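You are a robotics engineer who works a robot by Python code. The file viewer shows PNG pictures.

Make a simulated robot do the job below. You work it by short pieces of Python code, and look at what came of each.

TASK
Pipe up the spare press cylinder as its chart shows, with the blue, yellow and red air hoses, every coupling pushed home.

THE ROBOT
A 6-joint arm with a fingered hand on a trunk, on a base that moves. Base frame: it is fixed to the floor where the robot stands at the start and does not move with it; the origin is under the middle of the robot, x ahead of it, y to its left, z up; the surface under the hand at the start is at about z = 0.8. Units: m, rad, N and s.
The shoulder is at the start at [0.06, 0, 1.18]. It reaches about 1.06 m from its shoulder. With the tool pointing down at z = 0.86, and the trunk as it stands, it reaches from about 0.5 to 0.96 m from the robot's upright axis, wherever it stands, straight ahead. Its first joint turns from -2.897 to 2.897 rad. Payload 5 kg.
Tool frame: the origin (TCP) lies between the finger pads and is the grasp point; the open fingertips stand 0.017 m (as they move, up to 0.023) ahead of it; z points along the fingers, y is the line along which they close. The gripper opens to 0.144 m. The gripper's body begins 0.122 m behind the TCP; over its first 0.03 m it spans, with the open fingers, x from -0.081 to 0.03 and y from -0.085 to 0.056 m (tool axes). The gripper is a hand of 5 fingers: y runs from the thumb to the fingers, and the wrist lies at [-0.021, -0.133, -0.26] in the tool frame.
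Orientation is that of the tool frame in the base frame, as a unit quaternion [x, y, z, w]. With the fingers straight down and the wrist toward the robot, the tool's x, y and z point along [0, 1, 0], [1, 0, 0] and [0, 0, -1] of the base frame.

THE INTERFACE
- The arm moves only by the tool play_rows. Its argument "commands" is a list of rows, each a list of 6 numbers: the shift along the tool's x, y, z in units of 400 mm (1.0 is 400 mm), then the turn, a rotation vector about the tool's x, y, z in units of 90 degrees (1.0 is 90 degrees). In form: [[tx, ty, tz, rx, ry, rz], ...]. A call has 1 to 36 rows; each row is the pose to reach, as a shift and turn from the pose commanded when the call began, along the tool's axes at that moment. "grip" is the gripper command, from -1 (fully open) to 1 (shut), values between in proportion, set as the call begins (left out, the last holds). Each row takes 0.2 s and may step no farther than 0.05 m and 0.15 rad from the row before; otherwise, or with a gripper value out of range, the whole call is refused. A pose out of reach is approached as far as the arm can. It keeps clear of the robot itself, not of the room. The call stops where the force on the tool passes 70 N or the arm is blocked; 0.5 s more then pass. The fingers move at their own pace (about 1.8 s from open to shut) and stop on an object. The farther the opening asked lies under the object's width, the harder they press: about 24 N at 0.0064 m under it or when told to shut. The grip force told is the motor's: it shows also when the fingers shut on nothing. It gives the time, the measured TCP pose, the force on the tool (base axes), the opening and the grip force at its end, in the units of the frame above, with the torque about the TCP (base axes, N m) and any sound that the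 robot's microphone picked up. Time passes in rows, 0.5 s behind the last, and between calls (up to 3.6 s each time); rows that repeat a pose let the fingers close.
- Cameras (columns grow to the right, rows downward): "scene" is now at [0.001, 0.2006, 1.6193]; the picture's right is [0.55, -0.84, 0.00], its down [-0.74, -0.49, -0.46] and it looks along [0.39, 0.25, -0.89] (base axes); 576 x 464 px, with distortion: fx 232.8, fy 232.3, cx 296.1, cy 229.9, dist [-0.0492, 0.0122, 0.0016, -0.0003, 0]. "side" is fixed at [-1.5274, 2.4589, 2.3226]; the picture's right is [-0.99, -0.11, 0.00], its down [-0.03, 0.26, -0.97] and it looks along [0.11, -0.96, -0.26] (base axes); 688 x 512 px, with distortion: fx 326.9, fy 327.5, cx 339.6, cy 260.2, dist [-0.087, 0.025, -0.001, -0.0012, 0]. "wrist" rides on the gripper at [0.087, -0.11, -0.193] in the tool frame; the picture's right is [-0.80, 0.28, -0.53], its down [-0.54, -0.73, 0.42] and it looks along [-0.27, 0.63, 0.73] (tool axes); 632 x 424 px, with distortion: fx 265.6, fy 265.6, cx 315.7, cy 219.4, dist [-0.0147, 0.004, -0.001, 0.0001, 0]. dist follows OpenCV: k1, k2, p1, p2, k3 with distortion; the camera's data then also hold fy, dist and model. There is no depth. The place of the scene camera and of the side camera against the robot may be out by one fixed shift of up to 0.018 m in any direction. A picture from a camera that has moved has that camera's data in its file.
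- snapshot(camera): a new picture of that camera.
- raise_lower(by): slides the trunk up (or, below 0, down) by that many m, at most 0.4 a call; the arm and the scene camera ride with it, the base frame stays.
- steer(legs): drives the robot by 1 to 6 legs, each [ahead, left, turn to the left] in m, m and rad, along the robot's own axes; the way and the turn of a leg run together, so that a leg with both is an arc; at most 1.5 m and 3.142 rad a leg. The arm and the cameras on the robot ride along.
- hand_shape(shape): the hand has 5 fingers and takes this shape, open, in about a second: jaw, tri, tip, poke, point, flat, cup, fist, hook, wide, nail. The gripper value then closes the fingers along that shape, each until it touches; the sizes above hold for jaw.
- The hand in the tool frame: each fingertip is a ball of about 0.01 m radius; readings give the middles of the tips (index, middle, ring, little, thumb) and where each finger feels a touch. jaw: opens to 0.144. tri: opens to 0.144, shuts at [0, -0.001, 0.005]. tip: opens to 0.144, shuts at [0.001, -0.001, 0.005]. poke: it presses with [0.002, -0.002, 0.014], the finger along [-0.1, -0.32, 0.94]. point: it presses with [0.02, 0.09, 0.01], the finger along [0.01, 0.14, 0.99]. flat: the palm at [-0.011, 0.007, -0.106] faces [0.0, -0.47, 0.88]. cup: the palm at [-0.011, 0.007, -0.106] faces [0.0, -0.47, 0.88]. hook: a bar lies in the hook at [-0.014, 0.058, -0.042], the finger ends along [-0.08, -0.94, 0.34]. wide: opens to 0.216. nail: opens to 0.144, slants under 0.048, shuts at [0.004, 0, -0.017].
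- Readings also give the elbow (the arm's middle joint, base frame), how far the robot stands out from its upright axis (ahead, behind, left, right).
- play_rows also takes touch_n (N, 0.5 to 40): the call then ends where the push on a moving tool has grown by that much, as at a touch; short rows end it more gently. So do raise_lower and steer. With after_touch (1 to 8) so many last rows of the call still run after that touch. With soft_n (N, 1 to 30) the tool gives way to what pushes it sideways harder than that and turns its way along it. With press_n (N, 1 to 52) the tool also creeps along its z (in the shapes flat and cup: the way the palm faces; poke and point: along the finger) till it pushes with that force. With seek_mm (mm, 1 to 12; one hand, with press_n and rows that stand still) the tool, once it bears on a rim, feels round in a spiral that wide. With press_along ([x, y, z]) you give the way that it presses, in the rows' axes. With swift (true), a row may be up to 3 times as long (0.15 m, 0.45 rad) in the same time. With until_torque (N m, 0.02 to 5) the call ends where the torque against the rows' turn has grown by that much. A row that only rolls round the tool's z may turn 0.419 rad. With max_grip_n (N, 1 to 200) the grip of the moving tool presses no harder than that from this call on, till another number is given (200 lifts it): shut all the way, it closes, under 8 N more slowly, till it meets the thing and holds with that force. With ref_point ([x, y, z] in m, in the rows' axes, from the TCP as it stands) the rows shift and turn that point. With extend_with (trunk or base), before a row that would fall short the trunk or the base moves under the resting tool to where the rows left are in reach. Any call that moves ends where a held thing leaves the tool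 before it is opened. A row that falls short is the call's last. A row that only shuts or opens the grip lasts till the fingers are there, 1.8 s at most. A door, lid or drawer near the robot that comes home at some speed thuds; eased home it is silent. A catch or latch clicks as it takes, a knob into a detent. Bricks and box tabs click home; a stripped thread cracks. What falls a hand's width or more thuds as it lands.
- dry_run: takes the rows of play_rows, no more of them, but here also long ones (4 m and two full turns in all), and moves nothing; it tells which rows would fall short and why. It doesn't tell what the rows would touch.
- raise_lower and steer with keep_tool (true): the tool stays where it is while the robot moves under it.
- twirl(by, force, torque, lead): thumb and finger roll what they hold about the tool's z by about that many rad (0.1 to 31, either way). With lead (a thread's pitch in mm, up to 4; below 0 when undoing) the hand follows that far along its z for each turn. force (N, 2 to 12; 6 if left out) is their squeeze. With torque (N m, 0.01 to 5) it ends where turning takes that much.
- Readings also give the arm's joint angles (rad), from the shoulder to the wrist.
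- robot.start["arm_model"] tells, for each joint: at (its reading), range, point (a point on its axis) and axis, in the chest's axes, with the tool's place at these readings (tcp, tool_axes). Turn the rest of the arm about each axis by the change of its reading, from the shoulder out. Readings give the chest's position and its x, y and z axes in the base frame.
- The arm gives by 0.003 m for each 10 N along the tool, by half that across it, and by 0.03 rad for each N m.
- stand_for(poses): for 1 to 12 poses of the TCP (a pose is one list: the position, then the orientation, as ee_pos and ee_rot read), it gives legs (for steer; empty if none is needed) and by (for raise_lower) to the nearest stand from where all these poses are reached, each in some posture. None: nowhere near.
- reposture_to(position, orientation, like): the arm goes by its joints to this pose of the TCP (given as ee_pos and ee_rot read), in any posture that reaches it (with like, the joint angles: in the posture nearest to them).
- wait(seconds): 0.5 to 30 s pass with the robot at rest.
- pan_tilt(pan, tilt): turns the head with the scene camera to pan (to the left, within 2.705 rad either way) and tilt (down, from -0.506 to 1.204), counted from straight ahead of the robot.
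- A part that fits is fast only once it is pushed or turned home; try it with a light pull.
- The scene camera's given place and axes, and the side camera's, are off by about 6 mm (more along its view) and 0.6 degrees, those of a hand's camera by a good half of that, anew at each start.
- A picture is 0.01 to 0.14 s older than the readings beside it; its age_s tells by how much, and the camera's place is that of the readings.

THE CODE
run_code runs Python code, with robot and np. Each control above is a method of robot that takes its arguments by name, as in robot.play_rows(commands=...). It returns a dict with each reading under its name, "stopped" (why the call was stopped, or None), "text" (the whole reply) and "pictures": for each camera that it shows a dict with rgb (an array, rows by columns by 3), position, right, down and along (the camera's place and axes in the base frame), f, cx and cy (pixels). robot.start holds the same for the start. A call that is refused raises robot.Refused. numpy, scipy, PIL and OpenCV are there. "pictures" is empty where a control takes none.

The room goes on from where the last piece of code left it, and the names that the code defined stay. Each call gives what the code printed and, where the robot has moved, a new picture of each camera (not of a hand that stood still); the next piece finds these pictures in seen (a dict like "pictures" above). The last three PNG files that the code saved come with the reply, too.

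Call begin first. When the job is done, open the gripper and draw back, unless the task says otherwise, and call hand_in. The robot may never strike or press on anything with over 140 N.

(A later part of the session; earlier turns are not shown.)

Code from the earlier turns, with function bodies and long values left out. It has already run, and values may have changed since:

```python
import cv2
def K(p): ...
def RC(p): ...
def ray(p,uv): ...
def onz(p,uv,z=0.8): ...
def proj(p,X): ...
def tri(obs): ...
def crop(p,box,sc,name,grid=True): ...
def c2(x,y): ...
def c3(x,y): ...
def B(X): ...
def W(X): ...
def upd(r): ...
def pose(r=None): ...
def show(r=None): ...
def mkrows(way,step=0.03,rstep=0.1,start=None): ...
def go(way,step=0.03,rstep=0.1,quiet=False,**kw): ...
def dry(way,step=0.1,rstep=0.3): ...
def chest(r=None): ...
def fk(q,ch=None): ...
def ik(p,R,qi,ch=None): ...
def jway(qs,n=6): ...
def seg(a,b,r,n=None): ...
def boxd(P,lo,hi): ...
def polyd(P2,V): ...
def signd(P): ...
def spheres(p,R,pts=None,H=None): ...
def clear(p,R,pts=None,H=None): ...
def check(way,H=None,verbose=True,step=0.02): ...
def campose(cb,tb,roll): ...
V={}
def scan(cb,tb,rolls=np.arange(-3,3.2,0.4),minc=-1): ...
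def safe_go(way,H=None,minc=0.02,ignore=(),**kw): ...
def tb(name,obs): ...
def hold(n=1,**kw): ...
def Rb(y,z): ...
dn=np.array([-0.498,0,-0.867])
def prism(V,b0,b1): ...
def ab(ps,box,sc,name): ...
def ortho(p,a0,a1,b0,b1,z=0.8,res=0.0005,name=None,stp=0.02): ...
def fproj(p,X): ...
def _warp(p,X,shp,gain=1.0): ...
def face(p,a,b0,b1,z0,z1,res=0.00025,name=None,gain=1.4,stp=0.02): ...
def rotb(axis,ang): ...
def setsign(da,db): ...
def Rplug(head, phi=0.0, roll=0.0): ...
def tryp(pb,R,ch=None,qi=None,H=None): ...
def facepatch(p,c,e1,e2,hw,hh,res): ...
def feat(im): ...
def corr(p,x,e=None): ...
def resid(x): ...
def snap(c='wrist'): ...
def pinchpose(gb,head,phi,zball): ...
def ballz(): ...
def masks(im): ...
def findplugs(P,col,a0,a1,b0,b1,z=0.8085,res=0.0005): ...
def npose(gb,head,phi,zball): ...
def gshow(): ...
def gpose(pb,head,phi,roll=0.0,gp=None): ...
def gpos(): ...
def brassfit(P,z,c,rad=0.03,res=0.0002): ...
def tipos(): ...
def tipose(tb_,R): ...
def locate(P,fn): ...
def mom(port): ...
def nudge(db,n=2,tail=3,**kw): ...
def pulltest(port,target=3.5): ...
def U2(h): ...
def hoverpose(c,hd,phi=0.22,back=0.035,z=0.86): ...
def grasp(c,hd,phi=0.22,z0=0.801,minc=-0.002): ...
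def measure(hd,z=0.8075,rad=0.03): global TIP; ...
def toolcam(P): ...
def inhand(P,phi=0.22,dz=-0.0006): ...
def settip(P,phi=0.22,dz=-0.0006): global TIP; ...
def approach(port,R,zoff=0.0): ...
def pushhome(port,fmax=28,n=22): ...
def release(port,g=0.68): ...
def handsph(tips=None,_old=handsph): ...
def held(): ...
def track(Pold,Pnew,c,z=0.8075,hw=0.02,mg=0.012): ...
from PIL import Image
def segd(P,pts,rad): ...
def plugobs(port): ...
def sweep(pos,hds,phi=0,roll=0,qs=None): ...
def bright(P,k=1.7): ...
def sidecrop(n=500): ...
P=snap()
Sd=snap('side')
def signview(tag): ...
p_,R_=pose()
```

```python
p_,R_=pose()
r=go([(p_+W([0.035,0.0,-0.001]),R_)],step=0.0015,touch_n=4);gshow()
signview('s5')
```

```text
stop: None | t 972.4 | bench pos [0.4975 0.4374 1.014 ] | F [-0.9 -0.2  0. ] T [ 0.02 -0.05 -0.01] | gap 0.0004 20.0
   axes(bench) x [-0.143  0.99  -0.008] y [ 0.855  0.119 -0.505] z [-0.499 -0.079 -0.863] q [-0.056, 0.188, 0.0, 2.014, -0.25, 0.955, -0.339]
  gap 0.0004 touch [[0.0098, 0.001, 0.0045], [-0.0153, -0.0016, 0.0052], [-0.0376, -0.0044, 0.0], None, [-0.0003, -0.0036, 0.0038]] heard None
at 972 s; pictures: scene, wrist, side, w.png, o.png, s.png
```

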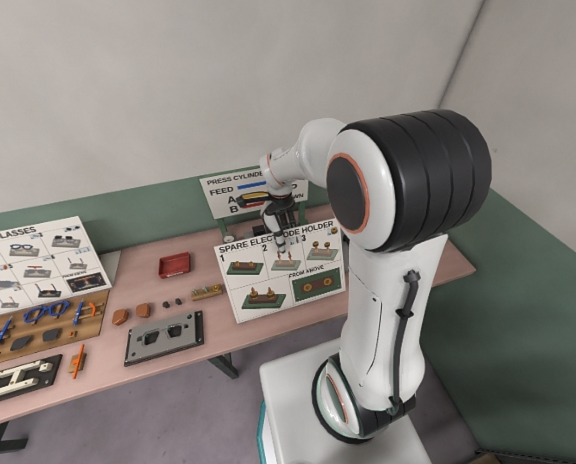

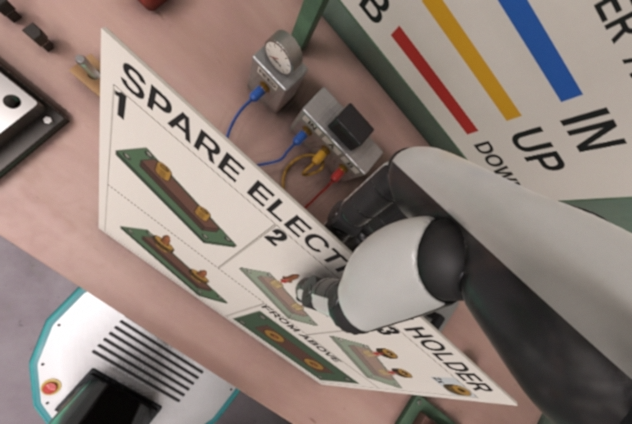

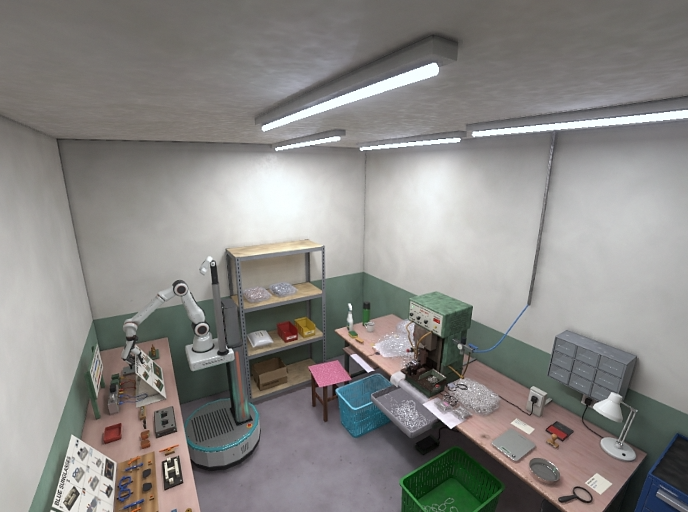

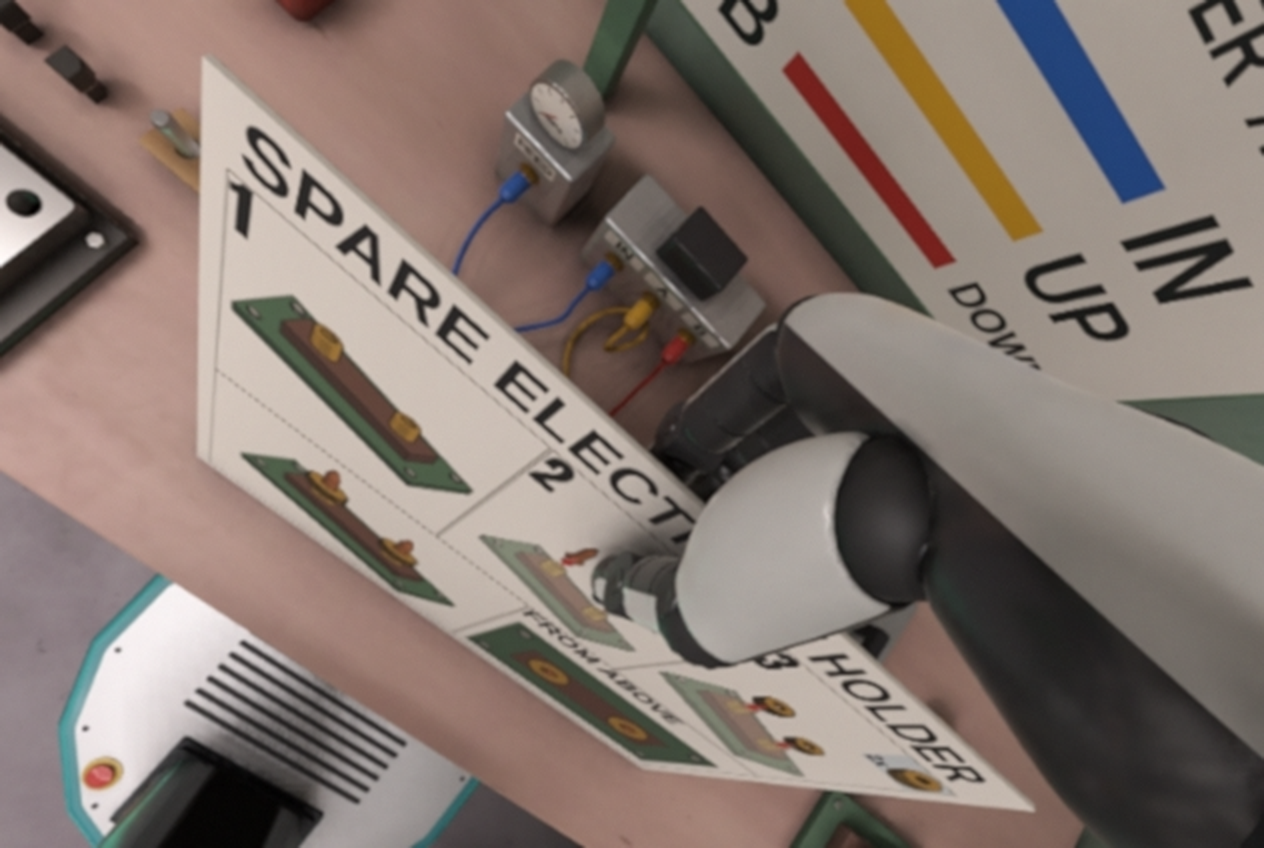

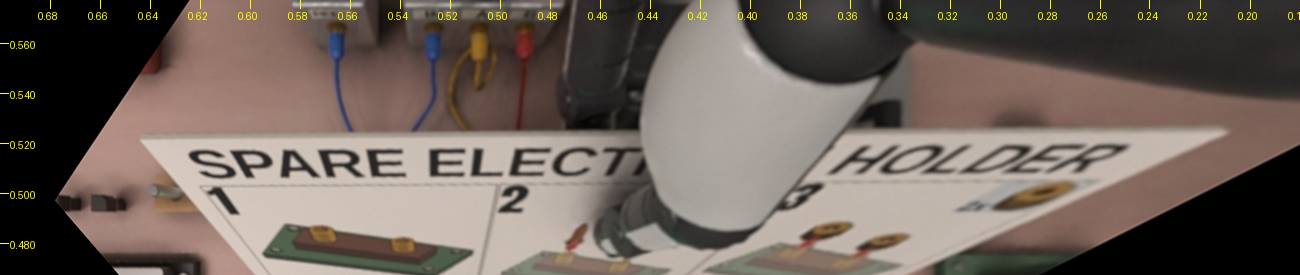

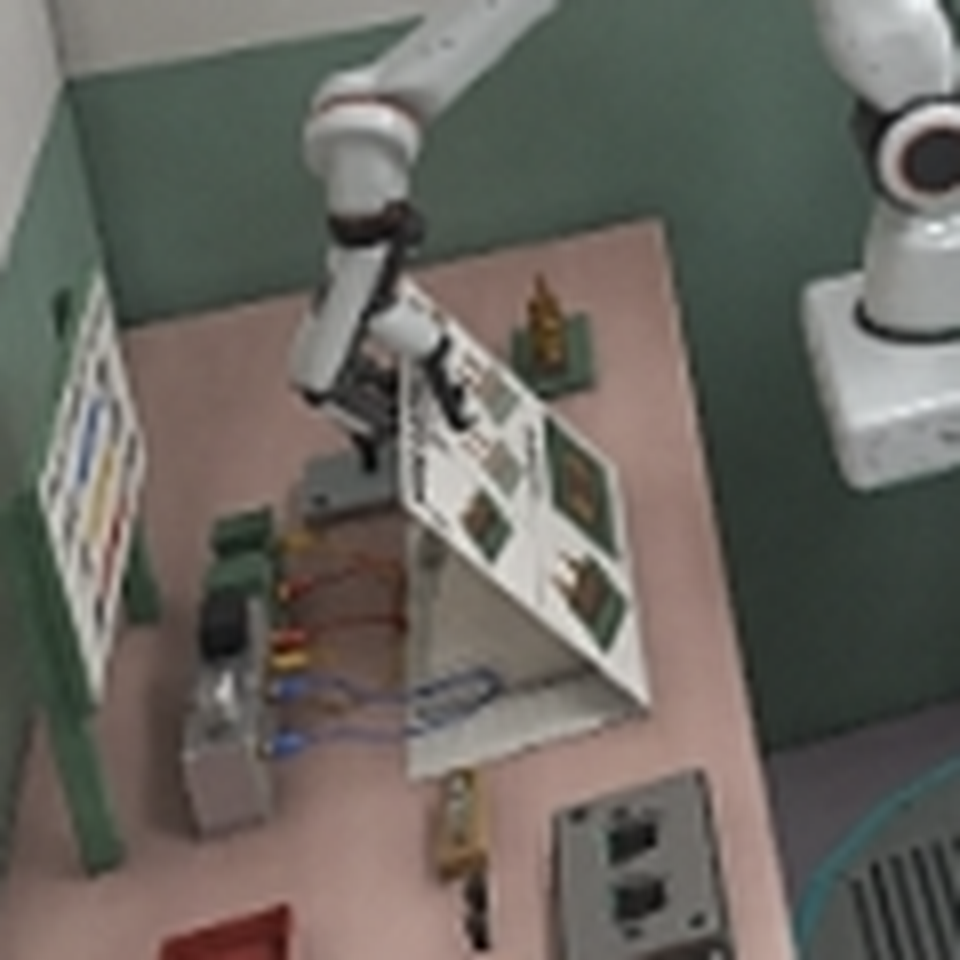

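```python
p_,R_=pose()
r=go([(p_+W([0.022,-0.002,0.0]),R_)],step=0.001,touch_n=3.5);gshow()
r=upd(robot.wait(seconds=1.5));show()
signview('s6')
```

```text
stop: stopped in row 18: the force on the tool changed by as much as was asked; the commanded pose now lies on the row's line, as far along as the tool got | t 976.6 | bench pos [0.5139 0.4347 1.015 ] | F [-2.3 -0.1  1.4] T [-0.02 -0.03  0.  ] | gap 0.0004 19.7
   axes(bench) x [-0.141  0.99  -0.008] y [ 0.856  0.118 -0.504] z [-0.498 -0.077 -0.864] q [-0.052, 0.227, 0.0, 1.962, -0.255, 0.972, -0.346]
  gap 0.0004 touch [[0.009, -0.0007, 0.0048], [-0.0136, -0.0019, 0.0041], [-0.0382, -0.0052, -0.0002], None, [0.0002, -0.0038, 0.0039]] heard None
stop: None | t 978.1 | bench pos [0.5138 0.4346 1.015 ] | F [-1.8  0.3  0.3] T [ 0.    0.04 -0.03] | gap 0.0004 20.2
   axes(bench) x [-0.143  0.99  -0.009] y [ 0.856  0.119 -0.503] z [-0.497 -0.08  -0.864] q [-0.051, 0.227, 0.0, 1.962, -0.255, 0.972, -0.347]
at 978 s; pictures: scene, wrist, side, w.png, o.png, s.png
```

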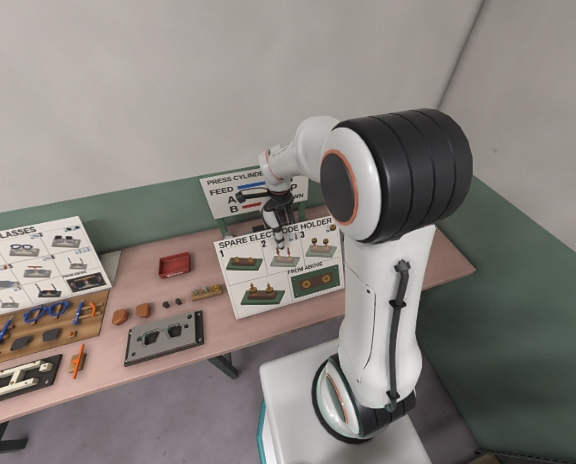

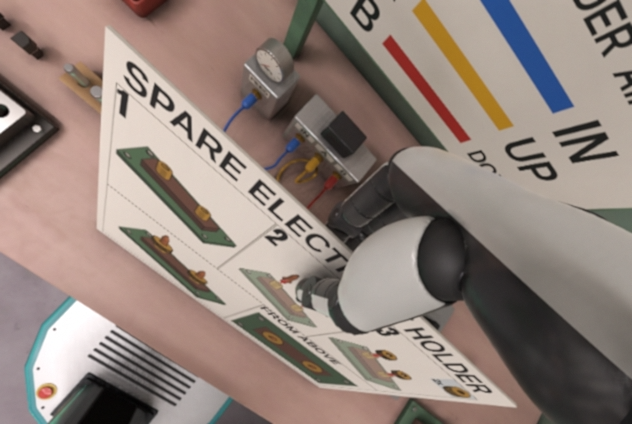

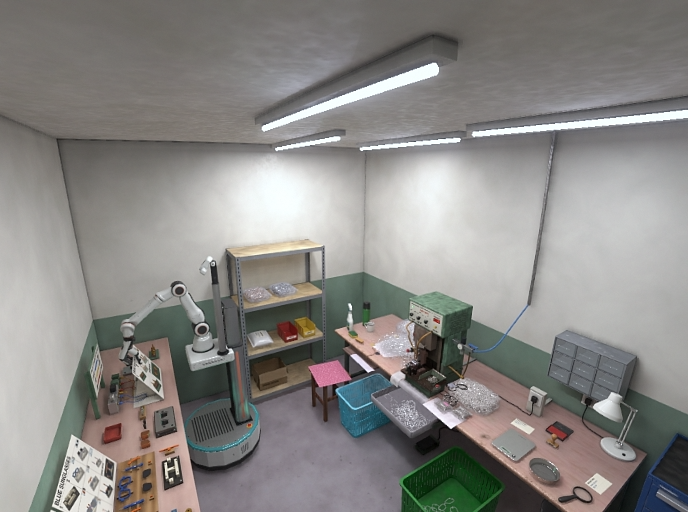

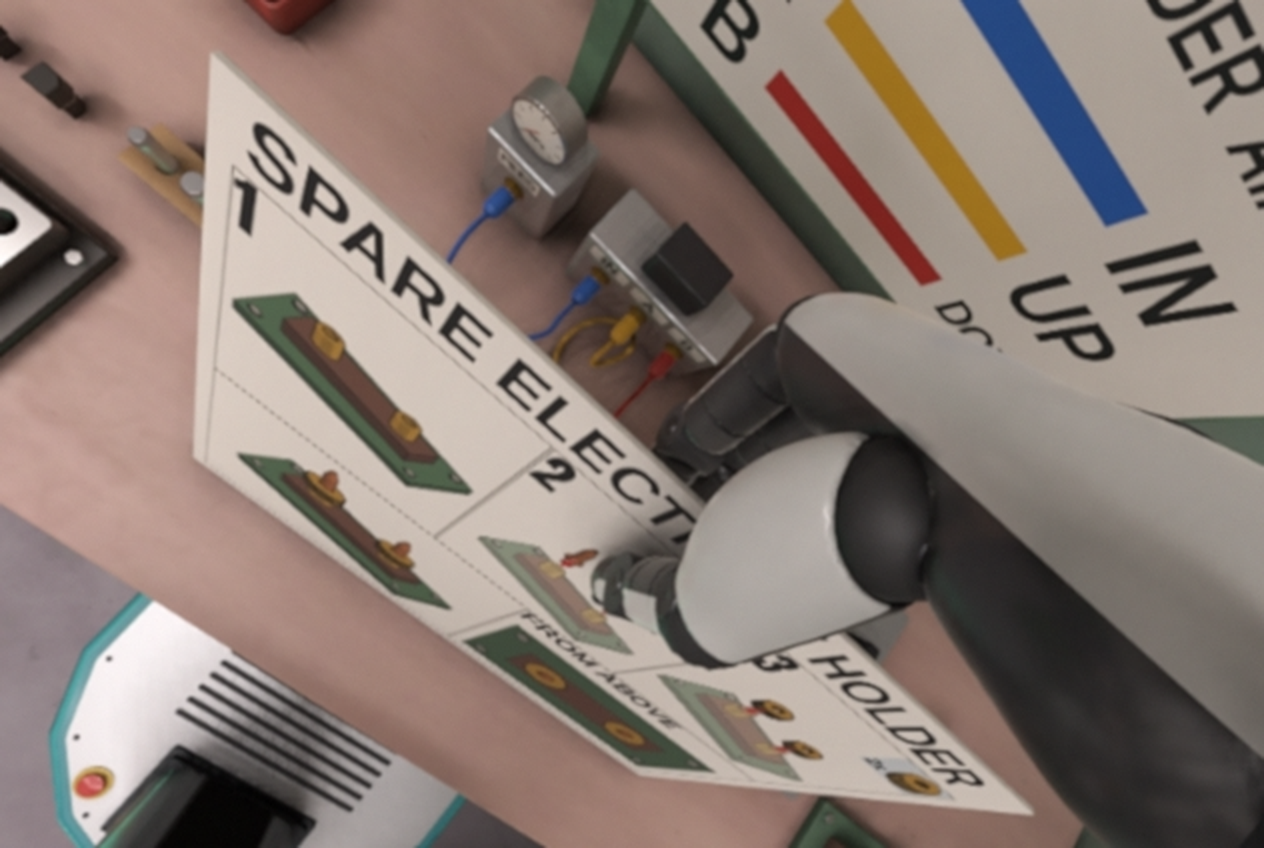

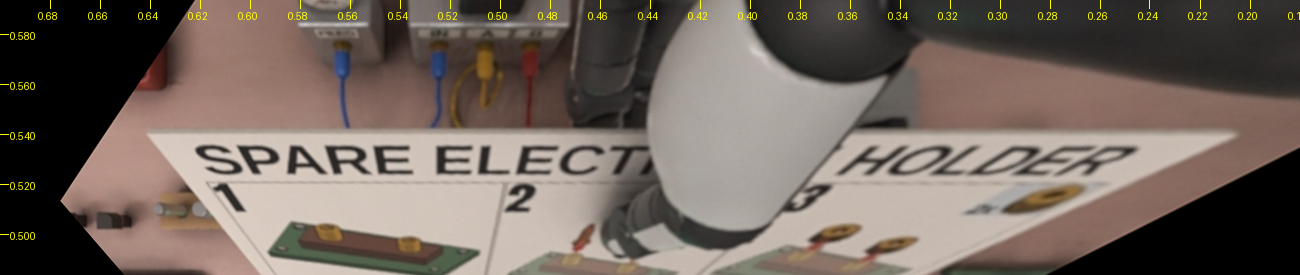

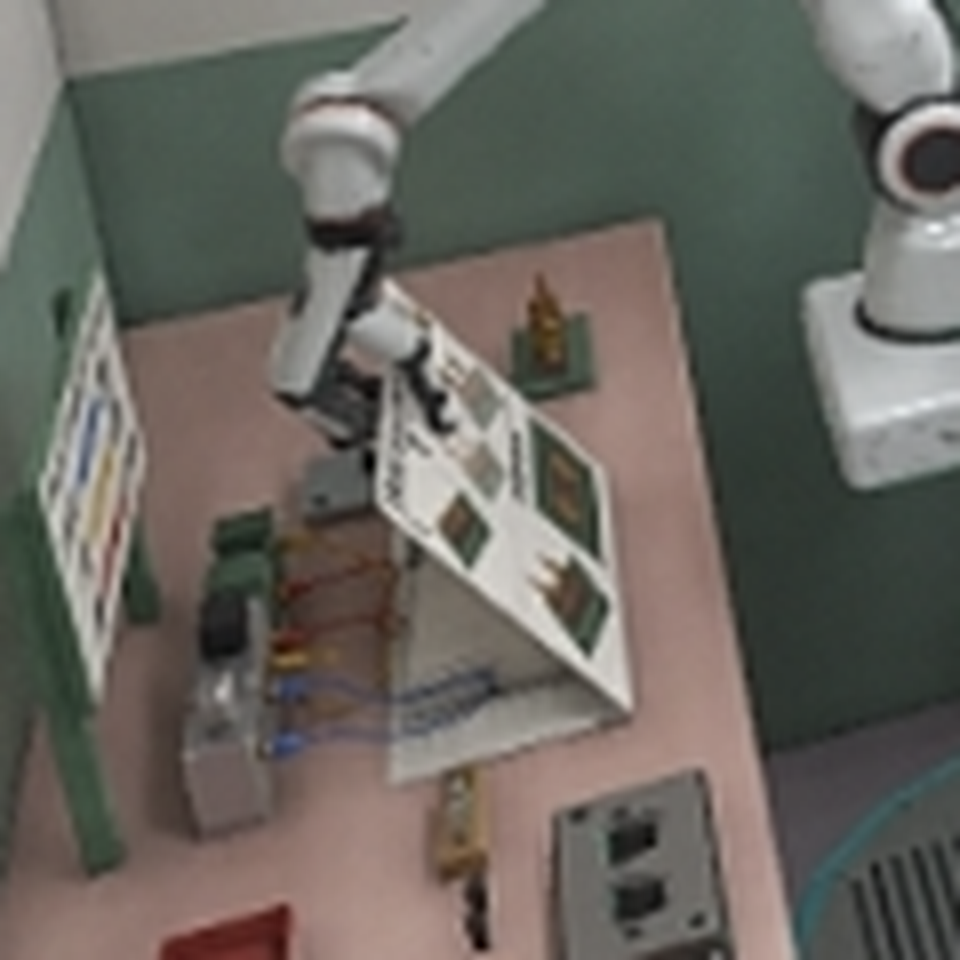

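```python
nudge([-0.002,0,-0.0005]);show()
hold(5,grip=0.8);gshow();hold(6,grip=0.1);gshow();show()
p_,R_=pose()
r=go([(p_-0.06*W(dn),R_),(p_-0.13*W(dn),R_)],step=0.006,touch_n=3)
setsign(-0.028,-0.003)
P=snap();V['s7']=P
Image.fromarray(P['rgb']).resize((1264,848),Image.LANCZOS).save('w.png')
ortho(P,0.49,0.60,0.18,0.70,1.062,0.0004,'o.png',0.02)
Sd=snap('side');Image.fromarray(Sd['rgb']).crop((85,310,205,430)).resize((960,960),Image.LANCZOS).save('s.png')
```

```text
stop: None | t 979.1 | bench pos [0.5115 0.4352 1.0147] | F [-1.5  0.7  0.8] T [ 0.06 -0.01 -0.01] | gap 0.0004 20.6
   axes(bench) x [-0.143  0.99  -0.009] y [ 0.856  0.119 -0.503] z [-0.497 -0.08  -0.864] q [-0.051, 0.222, 0.0, 1.97, -0.253, 0.969, -0.347]
  gap 0.0139 touch None heard None
  gap 0.0632 touch None heard None
stop: None | t 983.3 | bench pos [0.5118 0.4351 1.0151] | F [-0.1  0.4  0.1] T [-0.03  0.01  0.  ] | gap 0.0632 0.1
   axes(bench) x [-0.144  0.99  -0.011] y [ 0.856  0.119 -0.502] z [-0.496 -0.081 -0.865] q [-0.051, 0.223, 0.0, 1.969, -0.255, 0.97, -0.347]
stop: None | t 989.0 | bench pos [0.5761 0.434  1.1271] | F [-0.2 -0.6 -0.2] T [-0.01 -0.03 -0.01] | gap 0.0633 0.1
   axes(bench) x [-0.144  0.99  -0.011] y [ 0.856  0.119 -0.502] z [-0.496 -0.081 -0.865] q [-0.042, 0.278, 0.0, 1.604, -0.375, 1.346, -0.478]
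at 989 s; pictures: scene, wrist, side, w.png, o.png, s.png
```

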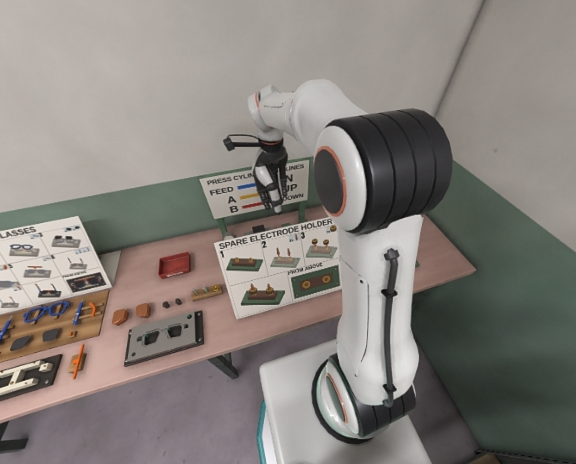

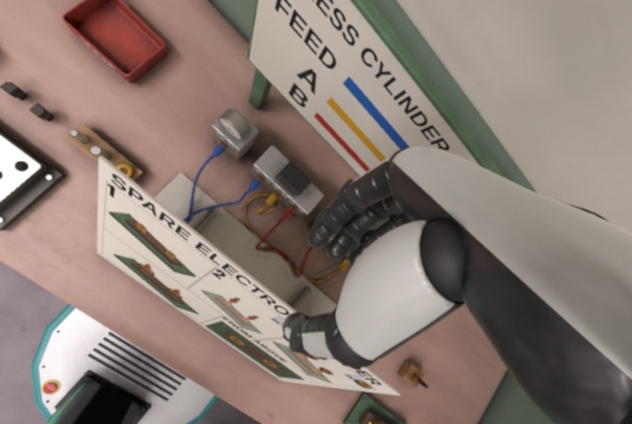

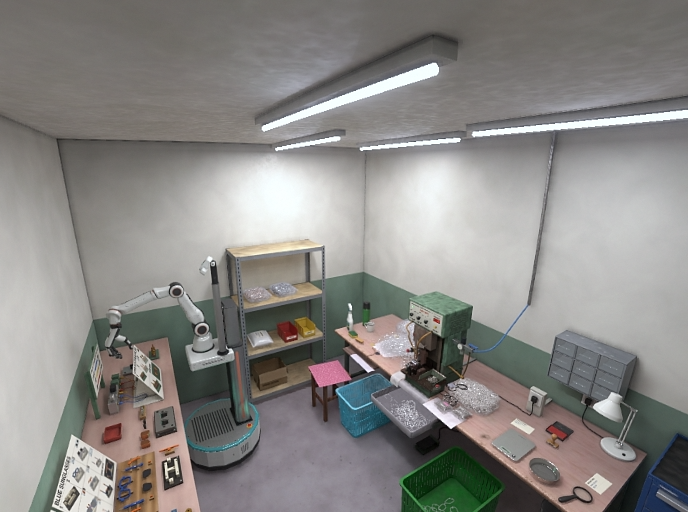

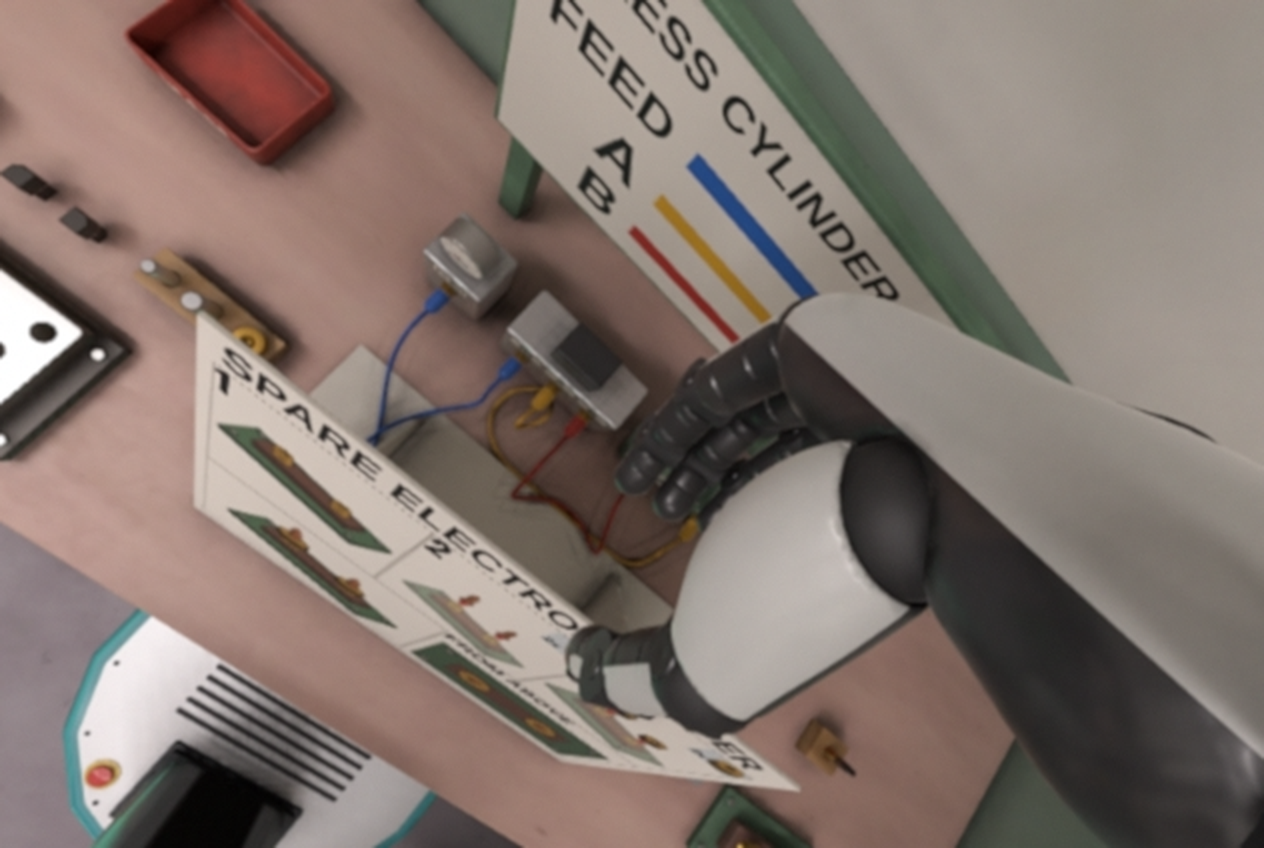

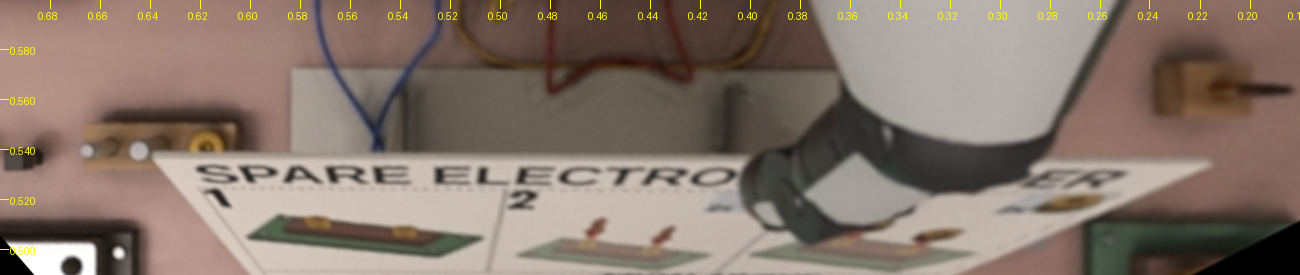

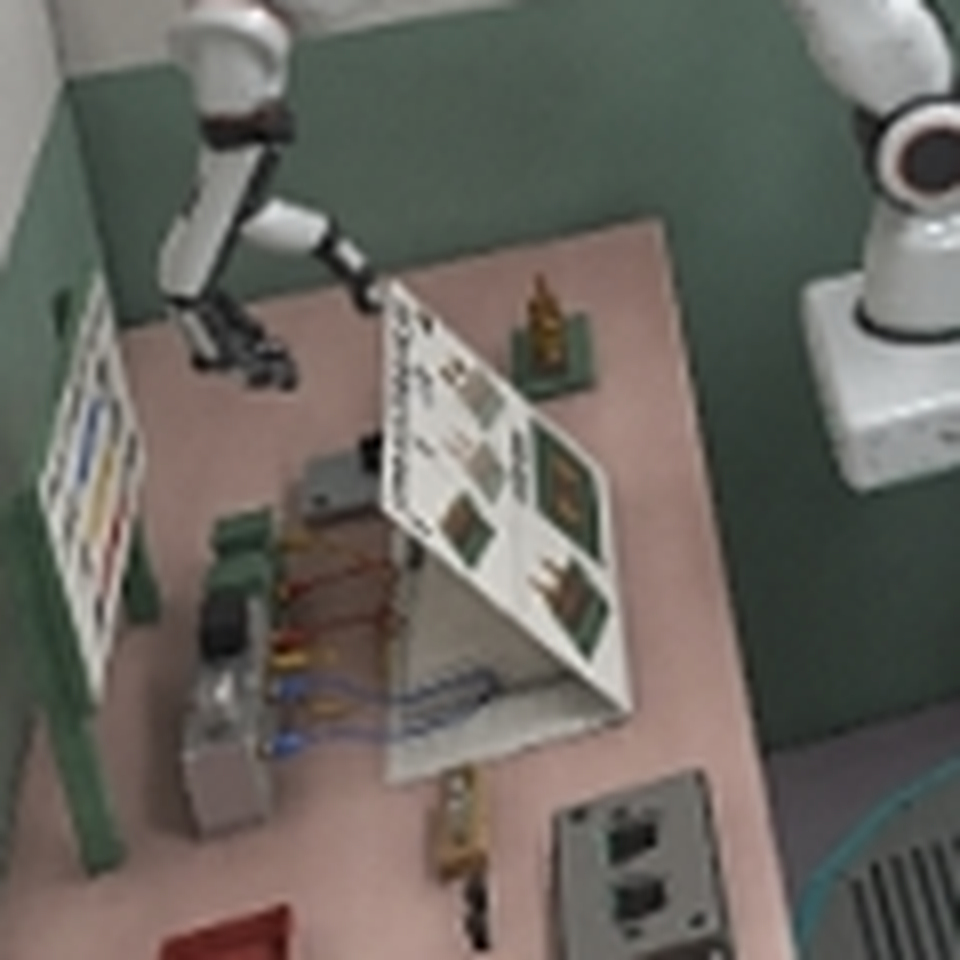

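```python
r=safe_go([(W([0.59,0.42,1.19]),Rplug(1.2,0,0.1)),(W([0.60,0.38,1.20]),Rplug(0.5,0,0))],step=0.015,rstep=0.08,minc=0.02)
Pa1=snap()
r=upd(robot.wait(seconds=20));print(r.get('heard'))
Pa2=snap();V['fin1']=Pa2
i1=ortho(bright(Pa1,1.4),0.53,0.70,0.19,0.67,0.804,0.0004,None,0.02);i2=ortho(bright(Pa2,1.4),0.53,0.70,0.19,0.67,0.804,0.0004,None,0.02)
o=Image.new('RGB',(i1.size[0],2*i1.size[1]));o.paste(i1,(0,0));o.paste(i2,(0,i1.size[1]));o.save('o.png')
ortho(bright(Pa2,1.4),0.61,0.69,0.26,0.64,0.849,0.0003,'o2.png',0.01)
Image.fromarray(Pa2['rgb']).resize((1264,848),Image.LANCZOS).save('w.png')
```

```text
min clear {'sign': 0.07, 'chart': 0.067, 'ribR': 0.137, 'ribL': 0.134} ikerr 0.0 q end [-0.2   0.07  0.    1.77 -1.07  1.41  1.1 ]
stop: None | t 993.6 | bench pos [0.5994 0.3808 1.1985] | F [-0.6  0.1  0.4] T [-0.02 -0.02 -0.01] | gap 0.0633 0.0
   axes(bench) x [0.88  0.474 0.002] y [ 0.474 -0.88  -0.003] z [ 0.     0.004 -1.   ] q [-0.195, 0.065, 0.0, 1.766, -1.065, 1.4, 1.098]
None
at 1014 s; pictures: scene, wrist, side, o.png, o2.png, w.png
```

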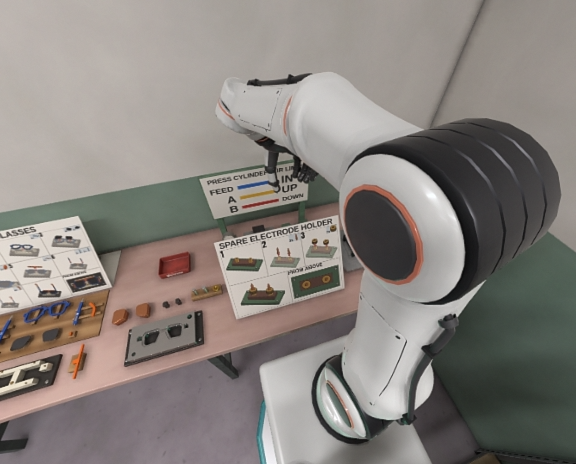

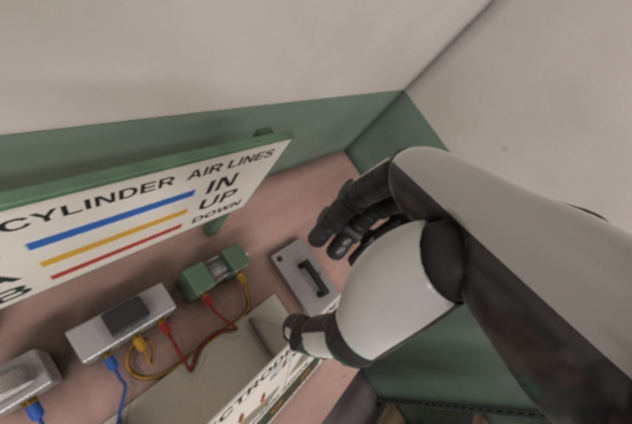

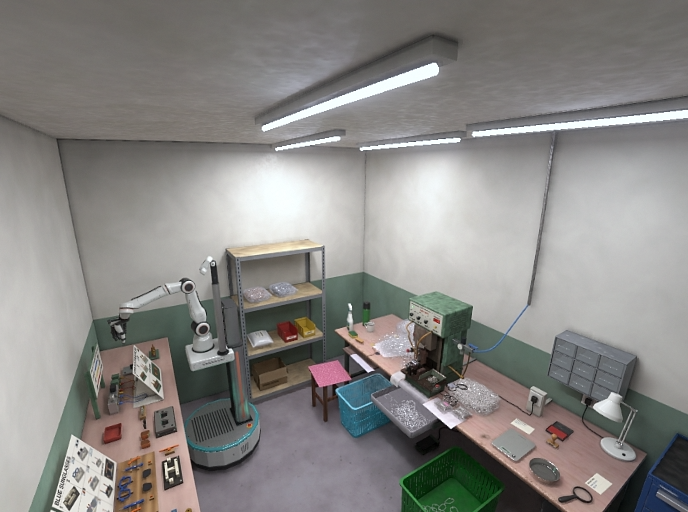

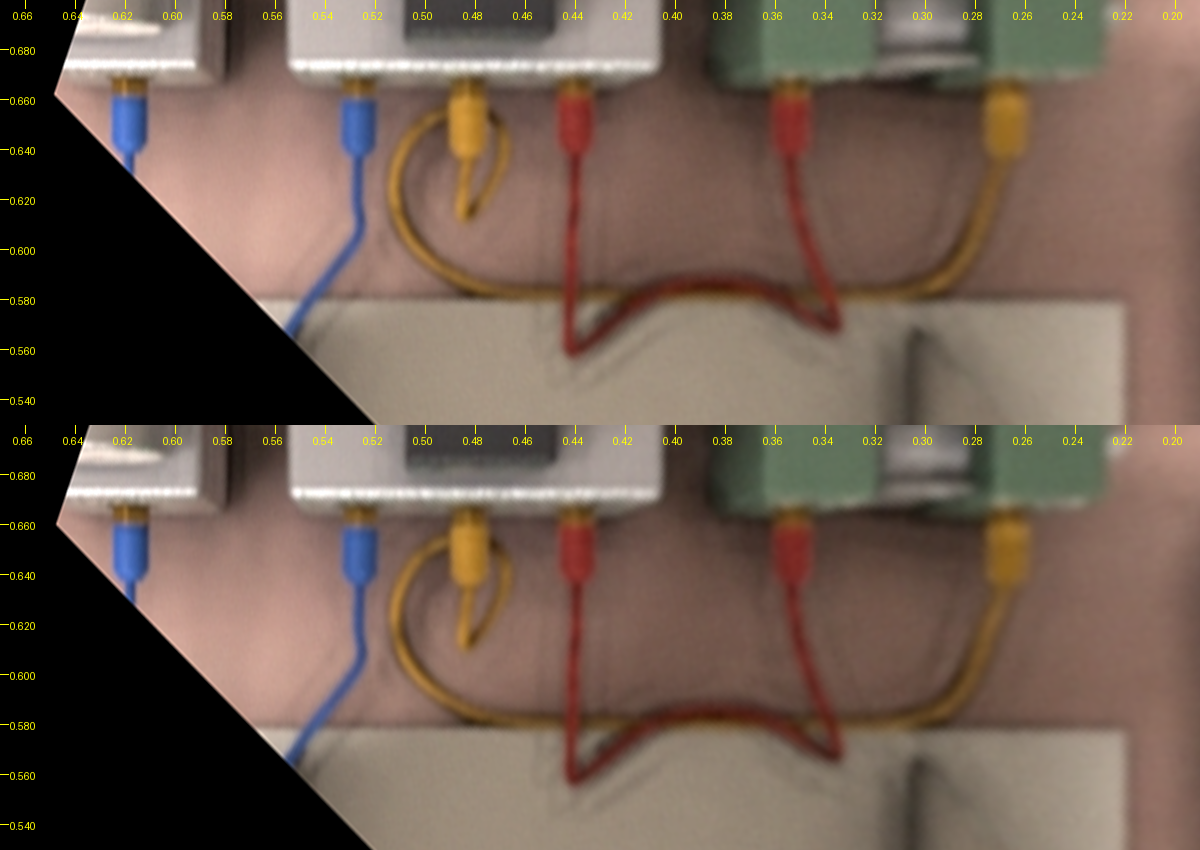

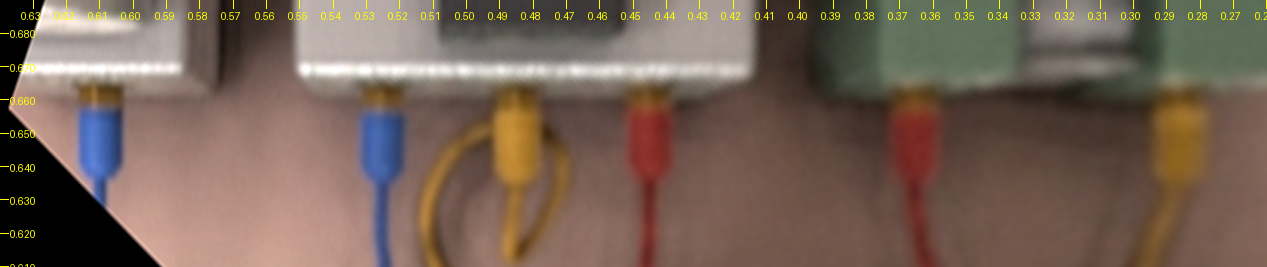

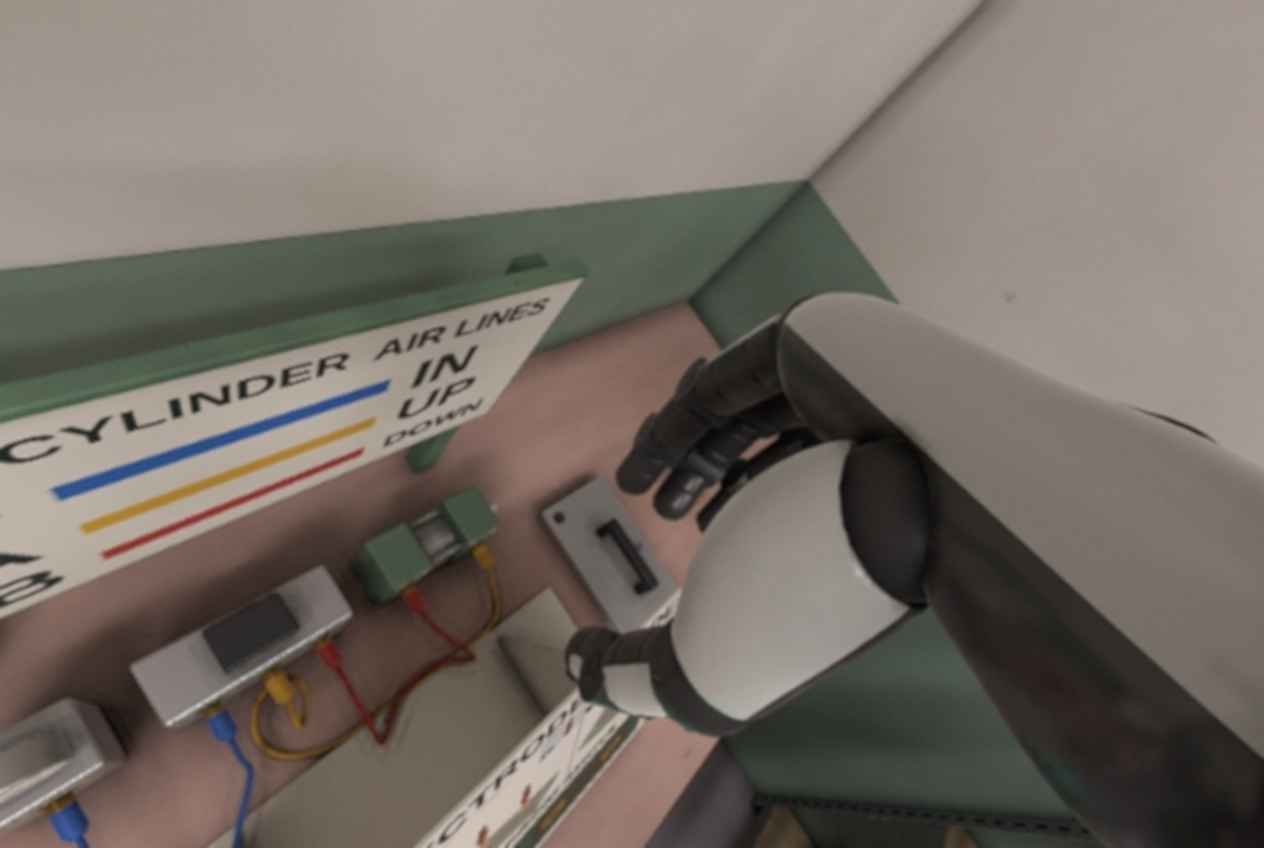

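```python
r=safe_go([(W([0.56,0.30,1.28]),Rplug(0.0,0,0)),(W([0.42,0.12,1.30]),Rplug(-0.3,0,0))],step=0.02,rstep=0.08,minc=0.03)
hold(8,grip=-1);gshow()
Sd=snap('side');Sd0=robot.start['pictures']['side']
box=(50,320,215,512)
a_=Image.fromarray(Sd0['rgb']).crop(box).resize((660,768),Image.LANCZOS);b_=Image.fromarray(Sd['rgb']).crop(box).resize((660,768),Image.LANCZOS)
o=Image.new('RGB',(1320,768));o.paste(a_,(0,0));o.paste(b_,(660,0));o.save('s.png')
df=np.abs(cv2.GaussianBlur(Sd['rgb'].astype(np.float32),(0,0),0.7)-cv2.GaussianBlur(Sd0['rgb'].astype(np.float32),(0,0),0.7)).max(2)
Image.fromarray(np.clip(df*4,0,255).astype(np.uint8)).resize((1376,1024)).save('d.png')
i1=ortho(V['top1'],0.50,0.70,0.17,0.70,0.804,0.0005,None,0.02);i2=ortho(V['s7'],0.50,0.70,0.17,0.70,0.804,0.0005,None,0.02)
o=Image.new('RGB',(i1.size[0],2*i1.size[1]));o.paste(i1,(0,0));o.paste(i2,(0,i1.size[1]));o.save('o.png')
```

```text
min clear {'sign': 0.131, 'chart': 0.127} ikerr 0.0 q end [ 0.35 -0.13  0.    1.73 -1.23  1.84  0.98]
stop: None | t 1018.4 | bench pos [0.4208 0.1183 1.3006] | F [ 0.2 -0.7  0.3] T [-0.04  0.    0.  ] | gap 0.0633 0.0
   axes(bench) x [ 0.956 -0.294  0.006] y [-0.294 -0.956 -0.001] z [ 0.006 -0.001 -1.   ] q [0.356, -0.127, 0.0, 1.728, -1.22, 1.827, 0.974]
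  gap 0.1383 touch None heard None
at 1025 s; pictures: scene, wrist, side, s.png, d.png, o.png
```

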